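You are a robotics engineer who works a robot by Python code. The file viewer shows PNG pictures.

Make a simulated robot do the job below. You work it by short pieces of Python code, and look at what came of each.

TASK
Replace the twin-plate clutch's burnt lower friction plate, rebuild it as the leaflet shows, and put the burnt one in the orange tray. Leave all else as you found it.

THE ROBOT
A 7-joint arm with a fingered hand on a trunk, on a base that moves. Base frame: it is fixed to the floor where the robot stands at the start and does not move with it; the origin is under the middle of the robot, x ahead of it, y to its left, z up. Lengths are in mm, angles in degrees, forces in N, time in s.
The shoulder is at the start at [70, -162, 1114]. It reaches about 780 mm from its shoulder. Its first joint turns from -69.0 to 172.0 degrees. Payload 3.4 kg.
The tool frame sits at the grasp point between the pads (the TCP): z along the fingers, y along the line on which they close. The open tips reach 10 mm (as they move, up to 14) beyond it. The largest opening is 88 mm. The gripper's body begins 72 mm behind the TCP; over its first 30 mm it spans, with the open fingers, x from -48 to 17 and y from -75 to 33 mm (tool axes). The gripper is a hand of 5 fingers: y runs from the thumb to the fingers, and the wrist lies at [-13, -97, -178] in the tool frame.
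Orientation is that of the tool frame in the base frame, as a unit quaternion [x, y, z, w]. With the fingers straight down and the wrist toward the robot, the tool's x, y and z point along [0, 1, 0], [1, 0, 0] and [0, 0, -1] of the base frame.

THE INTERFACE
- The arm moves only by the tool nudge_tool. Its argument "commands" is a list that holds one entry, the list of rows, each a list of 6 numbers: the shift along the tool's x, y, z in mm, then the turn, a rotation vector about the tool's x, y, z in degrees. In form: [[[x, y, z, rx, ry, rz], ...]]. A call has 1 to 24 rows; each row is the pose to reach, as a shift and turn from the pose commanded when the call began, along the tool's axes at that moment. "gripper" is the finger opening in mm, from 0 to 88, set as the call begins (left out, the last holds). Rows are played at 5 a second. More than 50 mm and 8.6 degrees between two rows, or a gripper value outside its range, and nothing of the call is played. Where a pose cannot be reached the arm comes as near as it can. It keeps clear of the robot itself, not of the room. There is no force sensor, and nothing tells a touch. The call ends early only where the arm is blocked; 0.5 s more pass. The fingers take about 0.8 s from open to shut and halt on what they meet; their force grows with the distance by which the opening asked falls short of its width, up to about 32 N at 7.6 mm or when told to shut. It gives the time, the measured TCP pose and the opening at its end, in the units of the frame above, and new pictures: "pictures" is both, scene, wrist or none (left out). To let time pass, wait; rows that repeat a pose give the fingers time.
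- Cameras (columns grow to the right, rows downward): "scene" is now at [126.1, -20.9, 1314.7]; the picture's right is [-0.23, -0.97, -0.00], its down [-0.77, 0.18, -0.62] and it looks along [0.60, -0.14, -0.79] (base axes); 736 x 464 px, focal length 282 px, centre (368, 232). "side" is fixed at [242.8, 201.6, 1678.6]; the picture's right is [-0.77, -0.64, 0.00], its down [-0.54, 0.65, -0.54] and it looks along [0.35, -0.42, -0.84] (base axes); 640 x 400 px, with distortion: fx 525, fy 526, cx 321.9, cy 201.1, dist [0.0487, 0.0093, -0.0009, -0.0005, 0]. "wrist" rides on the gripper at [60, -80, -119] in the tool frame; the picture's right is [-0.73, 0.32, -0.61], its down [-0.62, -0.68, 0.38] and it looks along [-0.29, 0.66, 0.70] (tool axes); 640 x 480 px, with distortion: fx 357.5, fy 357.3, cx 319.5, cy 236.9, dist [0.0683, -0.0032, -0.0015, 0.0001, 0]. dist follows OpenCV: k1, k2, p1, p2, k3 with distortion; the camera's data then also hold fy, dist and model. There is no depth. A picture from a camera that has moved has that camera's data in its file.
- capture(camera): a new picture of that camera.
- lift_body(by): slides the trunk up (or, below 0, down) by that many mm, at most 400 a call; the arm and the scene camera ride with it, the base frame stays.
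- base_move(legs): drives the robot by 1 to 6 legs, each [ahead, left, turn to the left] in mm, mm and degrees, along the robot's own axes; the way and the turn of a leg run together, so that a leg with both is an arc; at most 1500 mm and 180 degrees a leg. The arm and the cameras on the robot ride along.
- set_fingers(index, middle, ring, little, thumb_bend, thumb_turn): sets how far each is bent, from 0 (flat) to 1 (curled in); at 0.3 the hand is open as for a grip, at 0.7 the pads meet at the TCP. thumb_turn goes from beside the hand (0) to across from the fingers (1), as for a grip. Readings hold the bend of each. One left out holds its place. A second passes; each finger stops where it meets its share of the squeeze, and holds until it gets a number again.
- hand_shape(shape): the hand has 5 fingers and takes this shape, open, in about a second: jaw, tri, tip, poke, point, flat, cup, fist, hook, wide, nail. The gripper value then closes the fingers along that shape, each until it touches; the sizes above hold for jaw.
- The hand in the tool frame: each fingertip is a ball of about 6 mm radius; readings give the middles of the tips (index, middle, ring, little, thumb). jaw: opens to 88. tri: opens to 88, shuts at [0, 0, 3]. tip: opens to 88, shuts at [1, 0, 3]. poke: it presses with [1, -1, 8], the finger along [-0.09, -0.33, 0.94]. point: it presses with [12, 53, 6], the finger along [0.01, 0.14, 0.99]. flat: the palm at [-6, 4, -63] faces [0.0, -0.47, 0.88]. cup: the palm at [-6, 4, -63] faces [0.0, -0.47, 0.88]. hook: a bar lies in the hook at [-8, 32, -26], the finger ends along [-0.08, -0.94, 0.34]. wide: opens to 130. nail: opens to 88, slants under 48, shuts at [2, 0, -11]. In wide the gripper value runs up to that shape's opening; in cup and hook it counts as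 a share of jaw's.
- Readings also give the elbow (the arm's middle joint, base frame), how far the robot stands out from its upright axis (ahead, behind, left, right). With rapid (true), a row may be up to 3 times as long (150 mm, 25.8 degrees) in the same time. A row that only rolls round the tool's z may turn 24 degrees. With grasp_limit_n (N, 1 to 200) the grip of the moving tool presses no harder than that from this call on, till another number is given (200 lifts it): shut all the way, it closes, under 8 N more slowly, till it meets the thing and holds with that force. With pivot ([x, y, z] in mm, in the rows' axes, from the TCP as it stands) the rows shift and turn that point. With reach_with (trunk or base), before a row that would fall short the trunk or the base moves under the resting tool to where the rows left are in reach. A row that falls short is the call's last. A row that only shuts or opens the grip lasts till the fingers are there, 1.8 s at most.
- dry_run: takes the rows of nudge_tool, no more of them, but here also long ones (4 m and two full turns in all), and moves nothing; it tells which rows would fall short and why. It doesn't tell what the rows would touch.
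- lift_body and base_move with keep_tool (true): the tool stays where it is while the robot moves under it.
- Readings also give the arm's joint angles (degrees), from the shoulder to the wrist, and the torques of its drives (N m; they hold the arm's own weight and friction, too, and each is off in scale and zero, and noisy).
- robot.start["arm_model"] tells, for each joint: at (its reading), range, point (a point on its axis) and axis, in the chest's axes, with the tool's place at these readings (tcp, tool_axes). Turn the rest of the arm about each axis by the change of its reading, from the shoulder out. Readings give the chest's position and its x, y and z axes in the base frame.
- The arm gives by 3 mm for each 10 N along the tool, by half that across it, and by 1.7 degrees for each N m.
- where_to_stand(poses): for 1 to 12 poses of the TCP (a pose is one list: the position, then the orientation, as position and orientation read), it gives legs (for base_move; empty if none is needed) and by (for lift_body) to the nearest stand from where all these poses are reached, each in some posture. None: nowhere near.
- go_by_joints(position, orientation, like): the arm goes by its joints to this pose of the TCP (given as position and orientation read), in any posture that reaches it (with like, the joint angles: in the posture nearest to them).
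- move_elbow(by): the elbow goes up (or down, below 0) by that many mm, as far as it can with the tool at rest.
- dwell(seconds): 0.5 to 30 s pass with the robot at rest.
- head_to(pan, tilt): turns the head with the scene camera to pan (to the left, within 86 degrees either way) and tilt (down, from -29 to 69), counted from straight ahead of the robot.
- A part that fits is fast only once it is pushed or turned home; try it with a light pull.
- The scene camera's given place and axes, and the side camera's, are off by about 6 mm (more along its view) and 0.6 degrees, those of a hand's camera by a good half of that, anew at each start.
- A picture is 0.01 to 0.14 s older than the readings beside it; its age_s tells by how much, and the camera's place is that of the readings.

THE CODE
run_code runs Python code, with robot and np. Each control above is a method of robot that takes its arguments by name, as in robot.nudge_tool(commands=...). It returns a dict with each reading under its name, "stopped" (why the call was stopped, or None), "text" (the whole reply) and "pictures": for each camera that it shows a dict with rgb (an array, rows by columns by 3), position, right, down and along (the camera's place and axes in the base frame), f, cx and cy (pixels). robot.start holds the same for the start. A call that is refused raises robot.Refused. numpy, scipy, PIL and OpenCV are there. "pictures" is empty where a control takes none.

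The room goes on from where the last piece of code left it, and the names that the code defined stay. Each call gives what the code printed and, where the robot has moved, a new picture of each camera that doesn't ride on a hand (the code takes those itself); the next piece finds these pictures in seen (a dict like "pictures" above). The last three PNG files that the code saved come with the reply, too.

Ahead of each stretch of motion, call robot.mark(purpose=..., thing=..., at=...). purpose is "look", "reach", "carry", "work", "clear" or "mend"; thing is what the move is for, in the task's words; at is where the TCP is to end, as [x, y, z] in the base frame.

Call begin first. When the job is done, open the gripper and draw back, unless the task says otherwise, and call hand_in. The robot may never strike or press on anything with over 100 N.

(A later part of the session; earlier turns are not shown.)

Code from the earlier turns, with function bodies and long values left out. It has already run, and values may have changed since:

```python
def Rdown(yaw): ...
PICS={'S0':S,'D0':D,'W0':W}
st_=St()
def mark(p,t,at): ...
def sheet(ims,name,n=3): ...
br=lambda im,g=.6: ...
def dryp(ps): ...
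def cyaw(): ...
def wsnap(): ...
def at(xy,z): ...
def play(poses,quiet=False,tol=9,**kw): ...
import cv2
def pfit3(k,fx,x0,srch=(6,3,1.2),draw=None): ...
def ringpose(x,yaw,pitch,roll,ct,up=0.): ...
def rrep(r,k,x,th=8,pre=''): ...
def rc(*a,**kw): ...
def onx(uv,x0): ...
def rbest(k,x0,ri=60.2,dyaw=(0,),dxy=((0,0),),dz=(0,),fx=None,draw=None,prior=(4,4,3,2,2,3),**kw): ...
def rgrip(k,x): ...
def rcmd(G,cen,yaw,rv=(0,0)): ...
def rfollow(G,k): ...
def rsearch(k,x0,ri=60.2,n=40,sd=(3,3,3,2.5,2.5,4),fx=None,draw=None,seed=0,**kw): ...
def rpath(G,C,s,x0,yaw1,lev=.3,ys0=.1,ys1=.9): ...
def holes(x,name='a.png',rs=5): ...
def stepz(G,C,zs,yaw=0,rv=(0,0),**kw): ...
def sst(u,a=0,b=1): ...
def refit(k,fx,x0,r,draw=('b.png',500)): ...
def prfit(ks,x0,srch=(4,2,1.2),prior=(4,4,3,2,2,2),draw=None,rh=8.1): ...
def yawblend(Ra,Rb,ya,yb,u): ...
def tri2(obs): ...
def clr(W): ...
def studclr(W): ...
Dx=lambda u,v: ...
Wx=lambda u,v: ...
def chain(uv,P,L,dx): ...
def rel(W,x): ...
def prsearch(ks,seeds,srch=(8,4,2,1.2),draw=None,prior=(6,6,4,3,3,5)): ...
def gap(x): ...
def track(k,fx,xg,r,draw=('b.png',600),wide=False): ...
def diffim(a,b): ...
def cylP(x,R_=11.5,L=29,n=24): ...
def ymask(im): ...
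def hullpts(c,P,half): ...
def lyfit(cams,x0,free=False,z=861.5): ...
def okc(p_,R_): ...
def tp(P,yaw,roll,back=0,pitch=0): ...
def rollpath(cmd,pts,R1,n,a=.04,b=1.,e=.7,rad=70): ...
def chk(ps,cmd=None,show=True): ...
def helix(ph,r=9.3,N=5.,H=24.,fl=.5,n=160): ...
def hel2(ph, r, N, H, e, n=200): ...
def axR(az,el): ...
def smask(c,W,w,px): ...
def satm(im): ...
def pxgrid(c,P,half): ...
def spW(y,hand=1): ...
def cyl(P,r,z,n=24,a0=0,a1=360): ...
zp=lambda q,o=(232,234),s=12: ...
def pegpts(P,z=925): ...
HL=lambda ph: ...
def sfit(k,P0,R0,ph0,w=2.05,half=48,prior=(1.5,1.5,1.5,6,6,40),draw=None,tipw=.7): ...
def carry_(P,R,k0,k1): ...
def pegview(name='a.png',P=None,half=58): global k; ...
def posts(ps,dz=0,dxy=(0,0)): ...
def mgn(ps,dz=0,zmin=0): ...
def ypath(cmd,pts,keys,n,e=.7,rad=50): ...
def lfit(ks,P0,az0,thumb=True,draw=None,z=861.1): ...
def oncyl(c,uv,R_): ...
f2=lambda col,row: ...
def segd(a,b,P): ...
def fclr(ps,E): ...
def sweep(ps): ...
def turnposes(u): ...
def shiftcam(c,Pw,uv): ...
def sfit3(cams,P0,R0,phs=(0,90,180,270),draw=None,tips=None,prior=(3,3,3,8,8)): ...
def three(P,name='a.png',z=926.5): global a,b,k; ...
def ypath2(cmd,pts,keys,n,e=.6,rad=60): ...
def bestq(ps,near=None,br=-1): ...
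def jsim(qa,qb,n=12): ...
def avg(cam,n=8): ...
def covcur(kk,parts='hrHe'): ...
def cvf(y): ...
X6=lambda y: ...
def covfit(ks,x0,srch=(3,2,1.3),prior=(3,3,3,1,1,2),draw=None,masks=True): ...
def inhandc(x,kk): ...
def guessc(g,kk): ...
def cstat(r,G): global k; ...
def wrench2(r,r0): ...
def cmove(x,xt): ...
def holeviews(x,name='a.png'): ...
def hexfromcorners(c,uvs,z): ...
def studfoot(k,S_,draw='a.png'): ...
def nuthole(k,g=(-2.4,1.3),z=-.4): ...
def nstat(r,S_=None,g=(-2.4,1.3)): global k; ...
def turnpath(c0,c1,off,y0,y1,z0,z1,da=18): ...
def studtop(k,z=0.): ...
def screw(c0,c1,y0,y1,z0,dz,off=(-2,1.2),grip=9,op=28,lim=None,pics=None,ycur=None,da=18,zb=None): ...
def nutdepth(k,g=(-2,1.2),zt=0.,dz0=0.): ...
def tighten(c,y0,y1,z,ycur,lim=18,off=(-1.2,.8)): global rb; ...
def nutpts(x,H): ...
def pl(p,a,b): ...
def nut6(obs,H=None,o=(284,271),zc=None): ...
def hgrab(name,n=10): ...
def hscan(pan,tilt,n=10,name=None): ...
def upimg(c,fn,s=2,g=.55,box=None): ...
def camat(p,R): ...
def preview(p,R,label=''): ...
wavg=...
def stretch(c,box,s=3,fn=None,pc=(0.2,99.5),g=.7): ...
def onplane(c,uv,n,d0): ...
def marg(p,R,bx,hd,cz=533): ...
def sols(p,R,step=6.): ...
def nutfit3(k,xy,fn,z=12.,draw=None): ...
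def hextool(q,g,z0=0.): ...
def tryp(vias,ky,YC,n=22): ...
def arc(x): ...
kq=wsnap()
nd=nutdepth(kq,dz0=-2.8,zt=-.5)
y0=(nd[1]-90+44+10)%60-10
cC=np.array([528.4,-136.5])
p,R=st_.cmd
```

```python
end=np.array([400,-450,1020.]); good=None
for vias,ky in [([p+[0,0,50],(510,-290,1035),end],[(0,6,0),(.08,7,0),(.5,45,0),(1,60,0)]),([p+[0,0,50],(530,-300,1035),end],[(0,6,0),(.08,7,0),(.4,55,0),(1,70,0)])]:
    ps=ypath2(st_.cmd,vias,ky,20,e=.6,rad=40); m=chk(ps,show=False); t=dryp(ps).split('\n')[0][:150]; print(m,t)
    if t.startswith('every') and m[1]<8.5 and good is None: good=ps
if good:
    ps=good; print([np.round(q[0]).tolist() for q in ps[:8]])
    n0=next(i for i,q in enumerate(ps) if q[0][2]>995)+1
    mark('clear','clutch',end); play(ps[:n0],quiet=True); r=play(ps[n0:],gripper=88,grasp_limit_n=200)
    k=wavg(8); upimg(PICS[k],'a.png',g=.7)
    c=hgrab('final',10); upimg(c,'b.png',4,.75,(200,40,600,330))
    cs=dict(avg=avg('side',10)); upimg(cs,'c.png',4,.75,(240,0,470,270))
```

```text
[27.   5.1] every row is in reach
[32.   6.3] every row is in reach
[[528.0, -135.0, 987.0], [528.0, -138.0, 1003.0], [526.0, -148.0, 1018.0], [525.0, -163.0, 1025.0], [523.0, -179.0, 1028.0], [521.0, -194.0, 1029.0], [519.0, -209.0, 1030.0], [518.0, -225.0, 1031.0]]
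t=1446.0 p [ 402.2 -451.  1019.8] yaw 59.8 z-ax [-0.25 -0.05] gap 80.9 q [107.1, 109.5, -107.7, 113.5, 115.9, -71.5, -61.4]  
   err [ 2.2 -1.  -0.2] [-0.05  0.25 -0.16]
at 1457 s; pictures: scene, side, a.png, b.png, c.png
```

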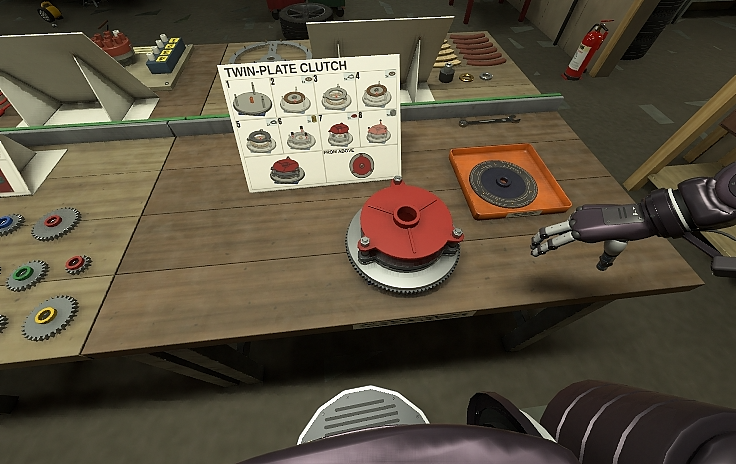

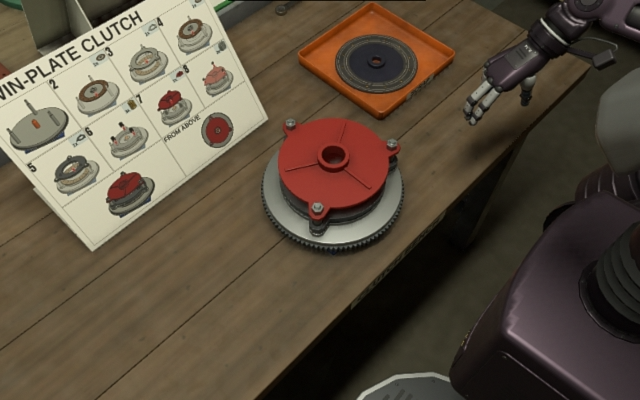

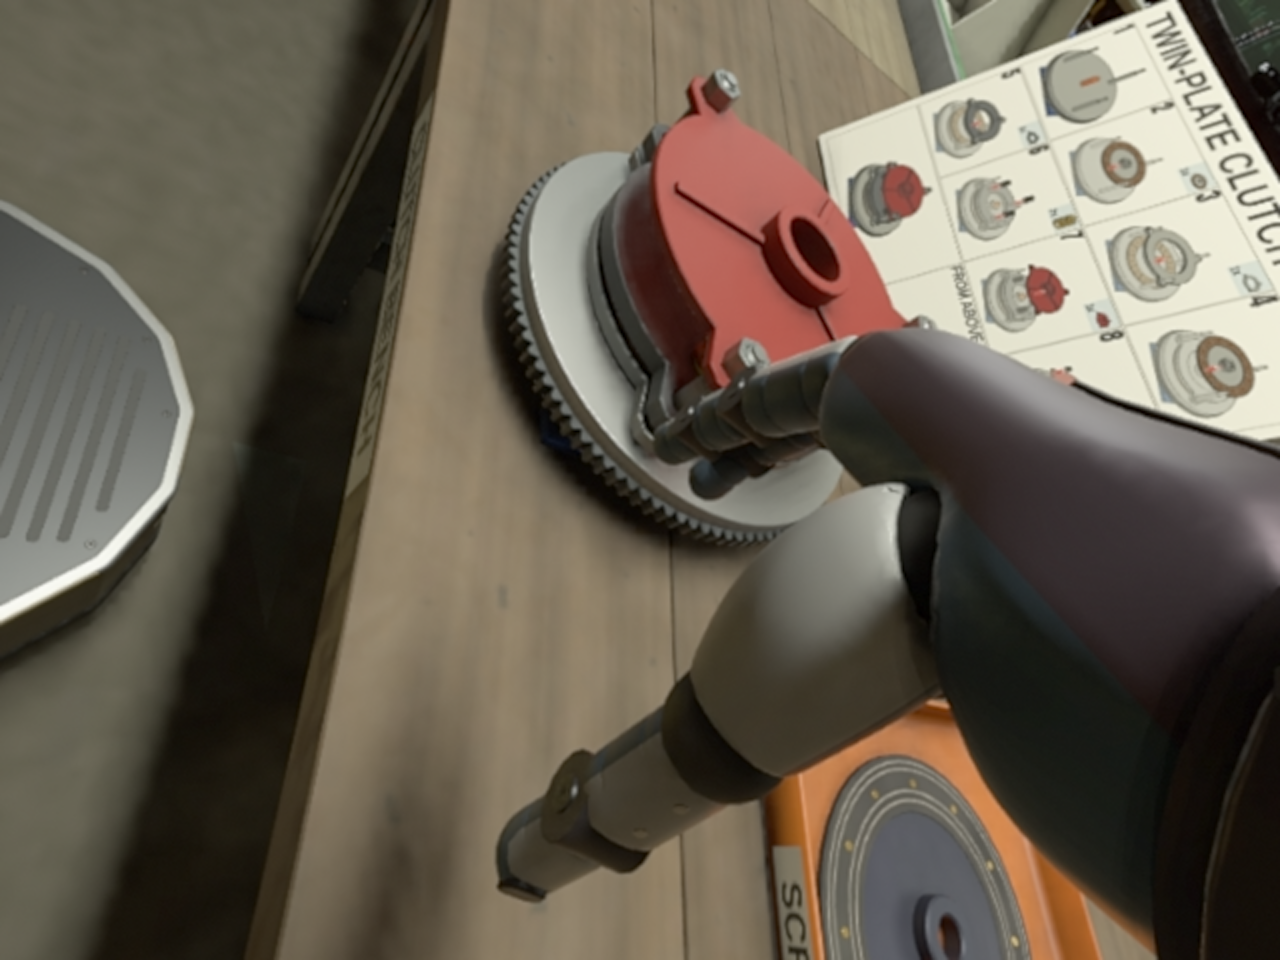

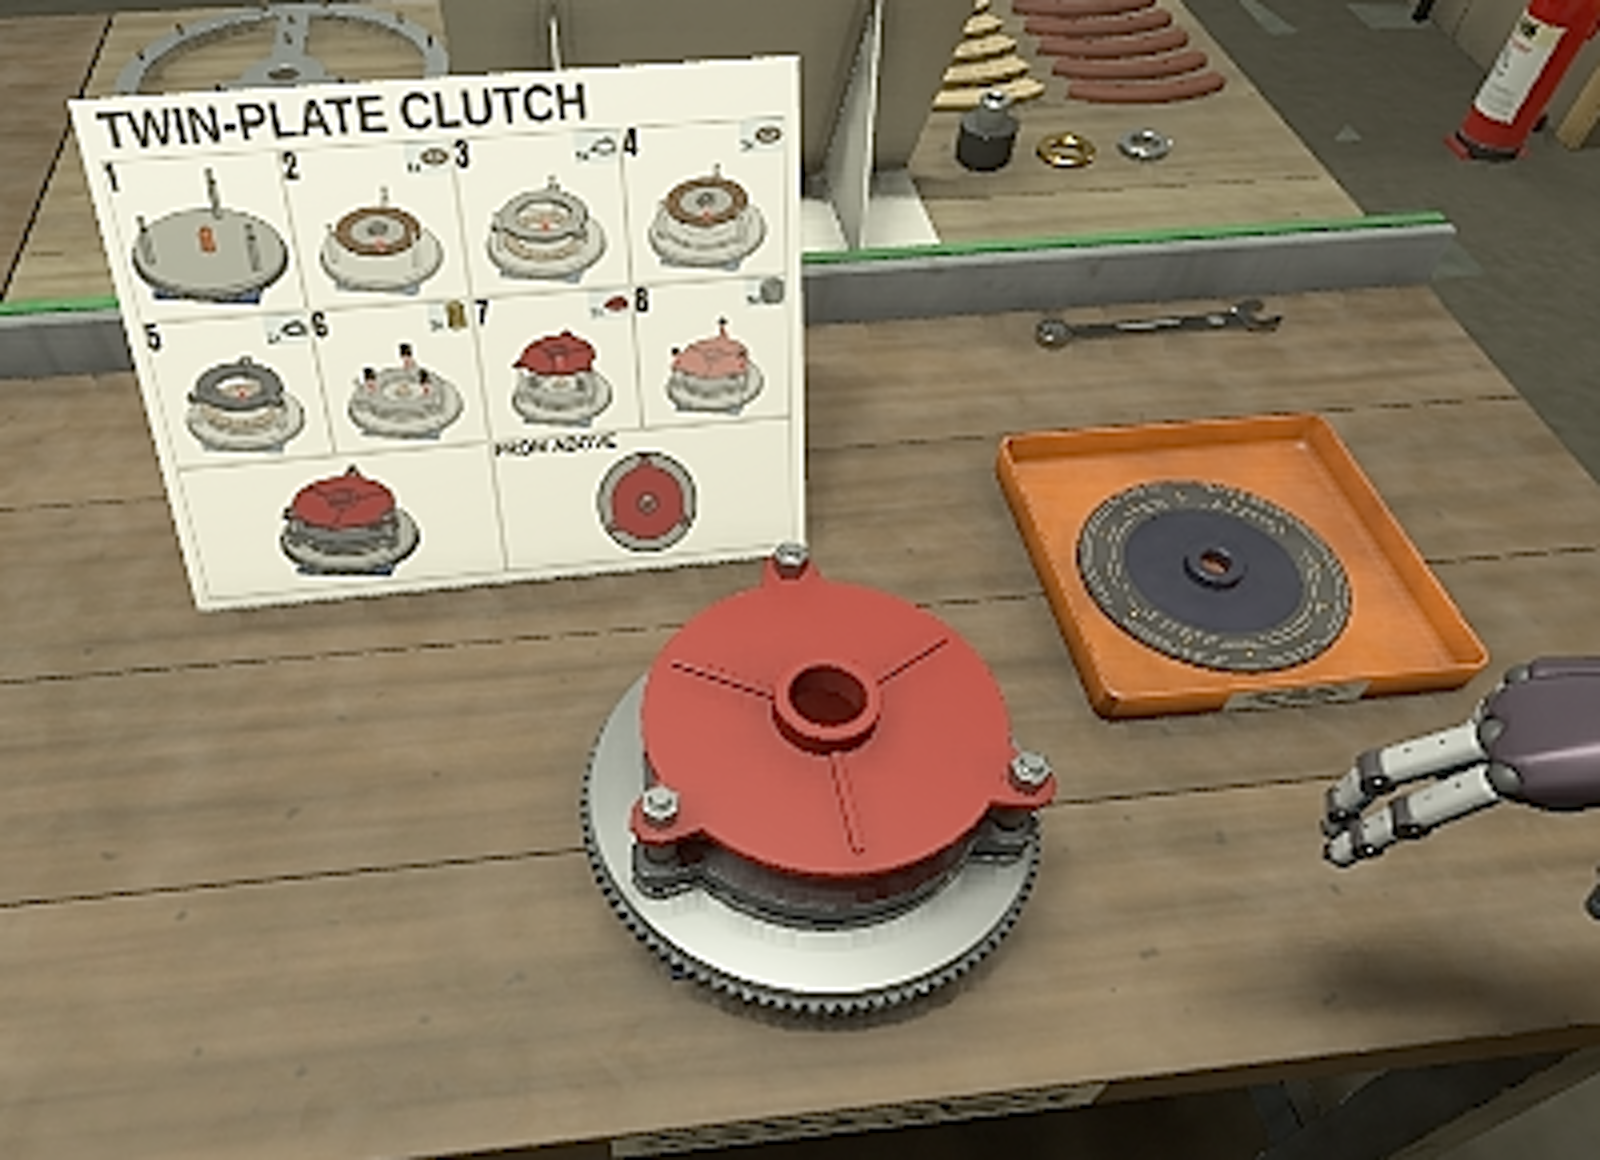

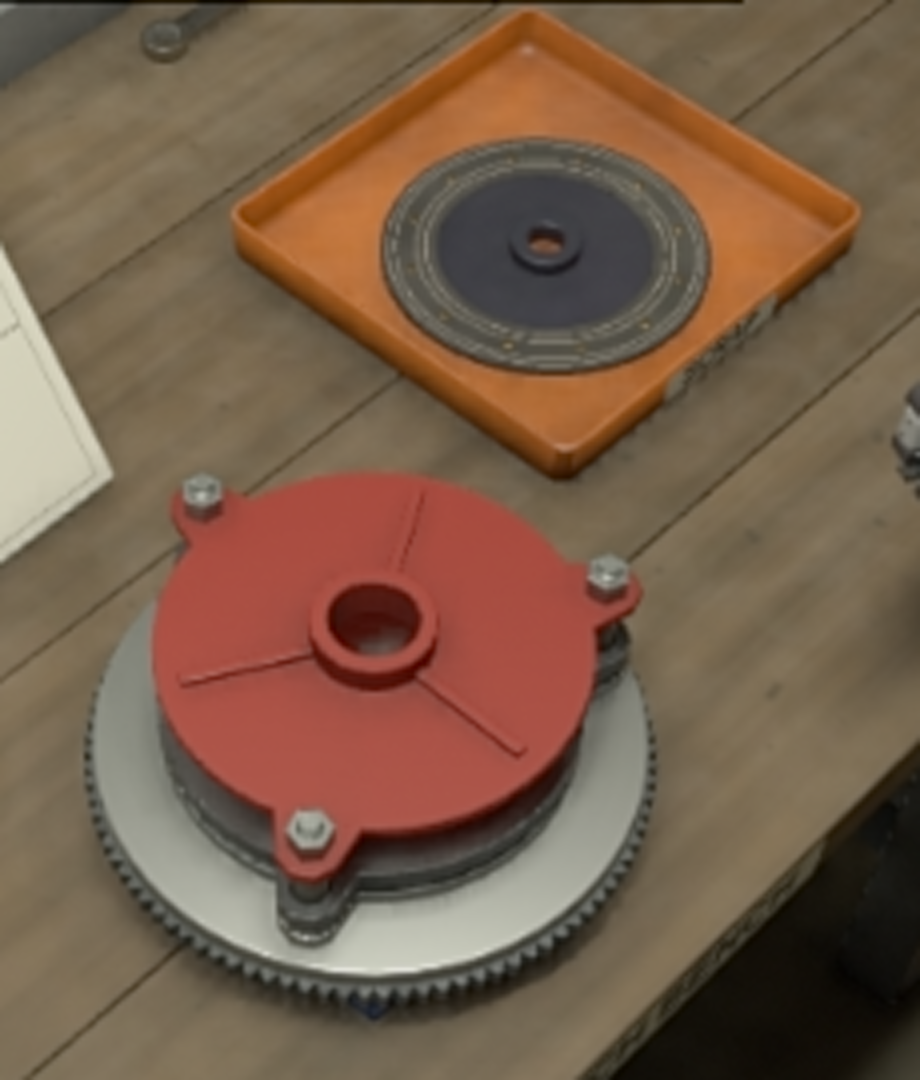

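```python
s0=robot.start['pictures']['side']['rgb'].astype(float); s1=cs['avg']
g=np.median((s1+5)/(s0+5)); d=np.clip(np.abs(s1/g-s0).mean(2)*5,0,255).astype('u1')
sheet([br(s0.astype('u1'),.75),br(s1.astype('u1'),.75),np.dstack([d]*3)],'a.png',2)
sheet([upimg(dict(avg=s0),None,5,.75,(255,105,415,265)),upimg(cs,None,5,.75,(255,105,415,265))],'b.png',2)
```

```text
at 1457 s; pictures: a.png, b.png
```

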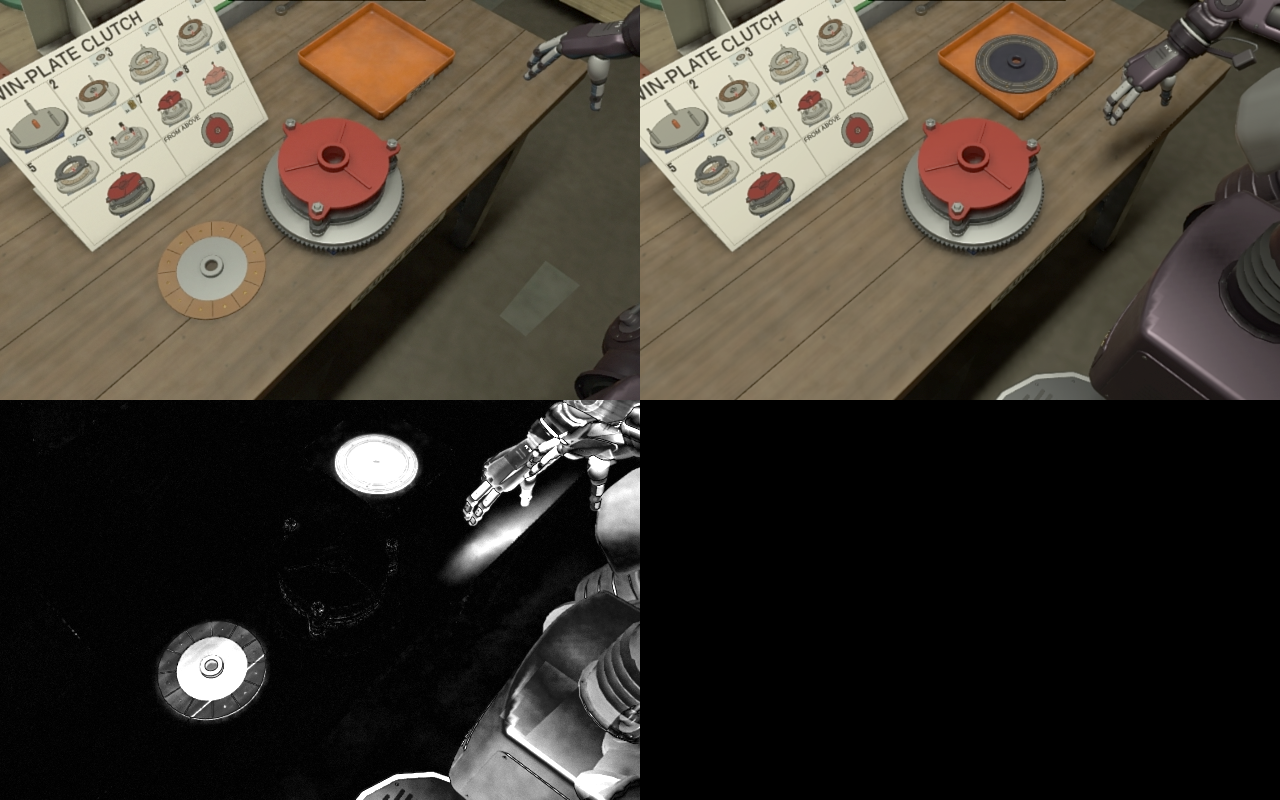

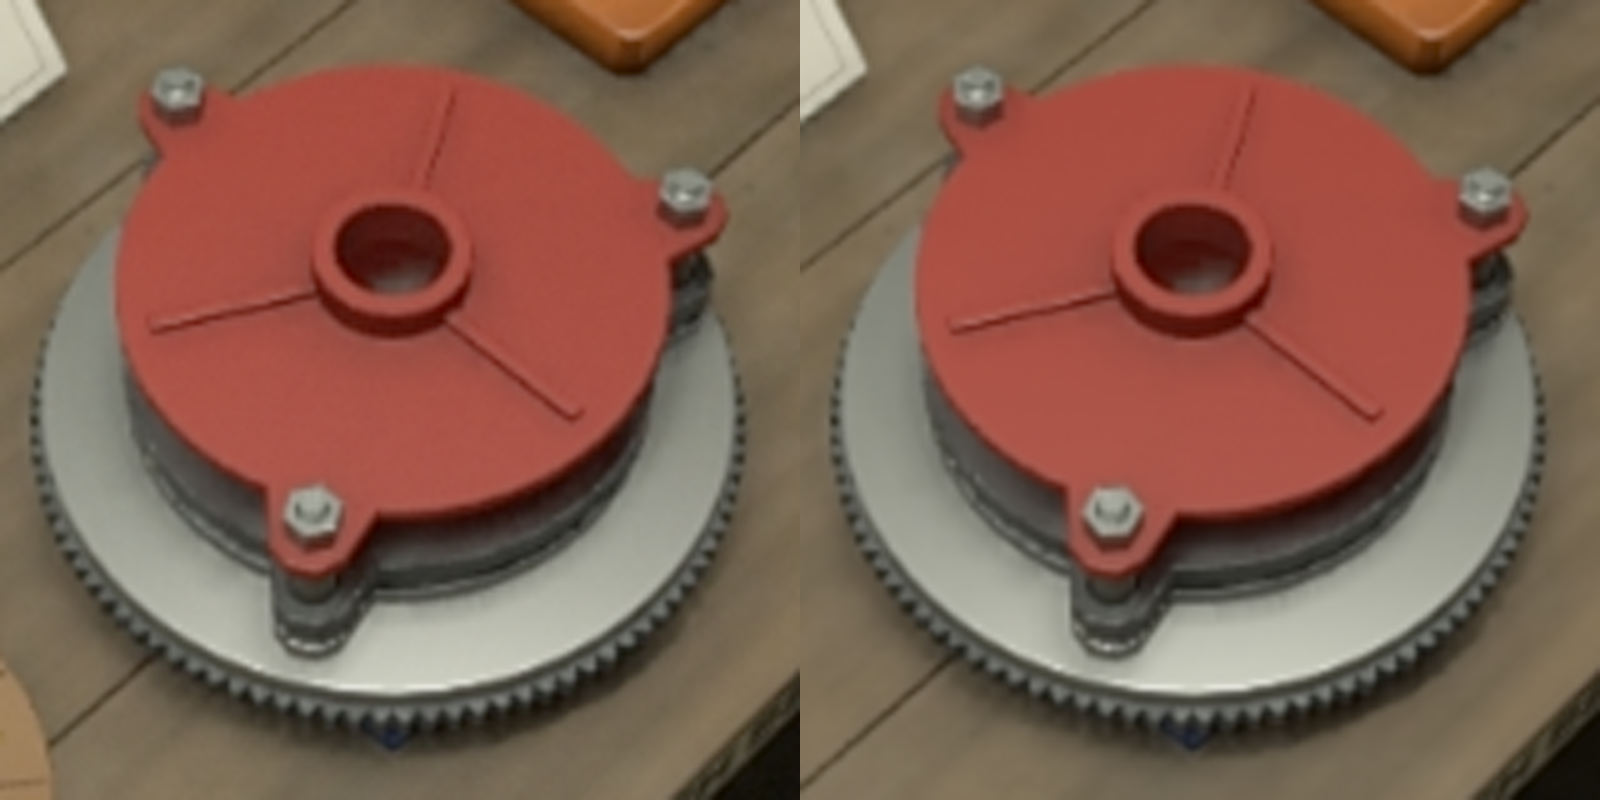

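Request:
hand_in()

```text
Handed in.
```

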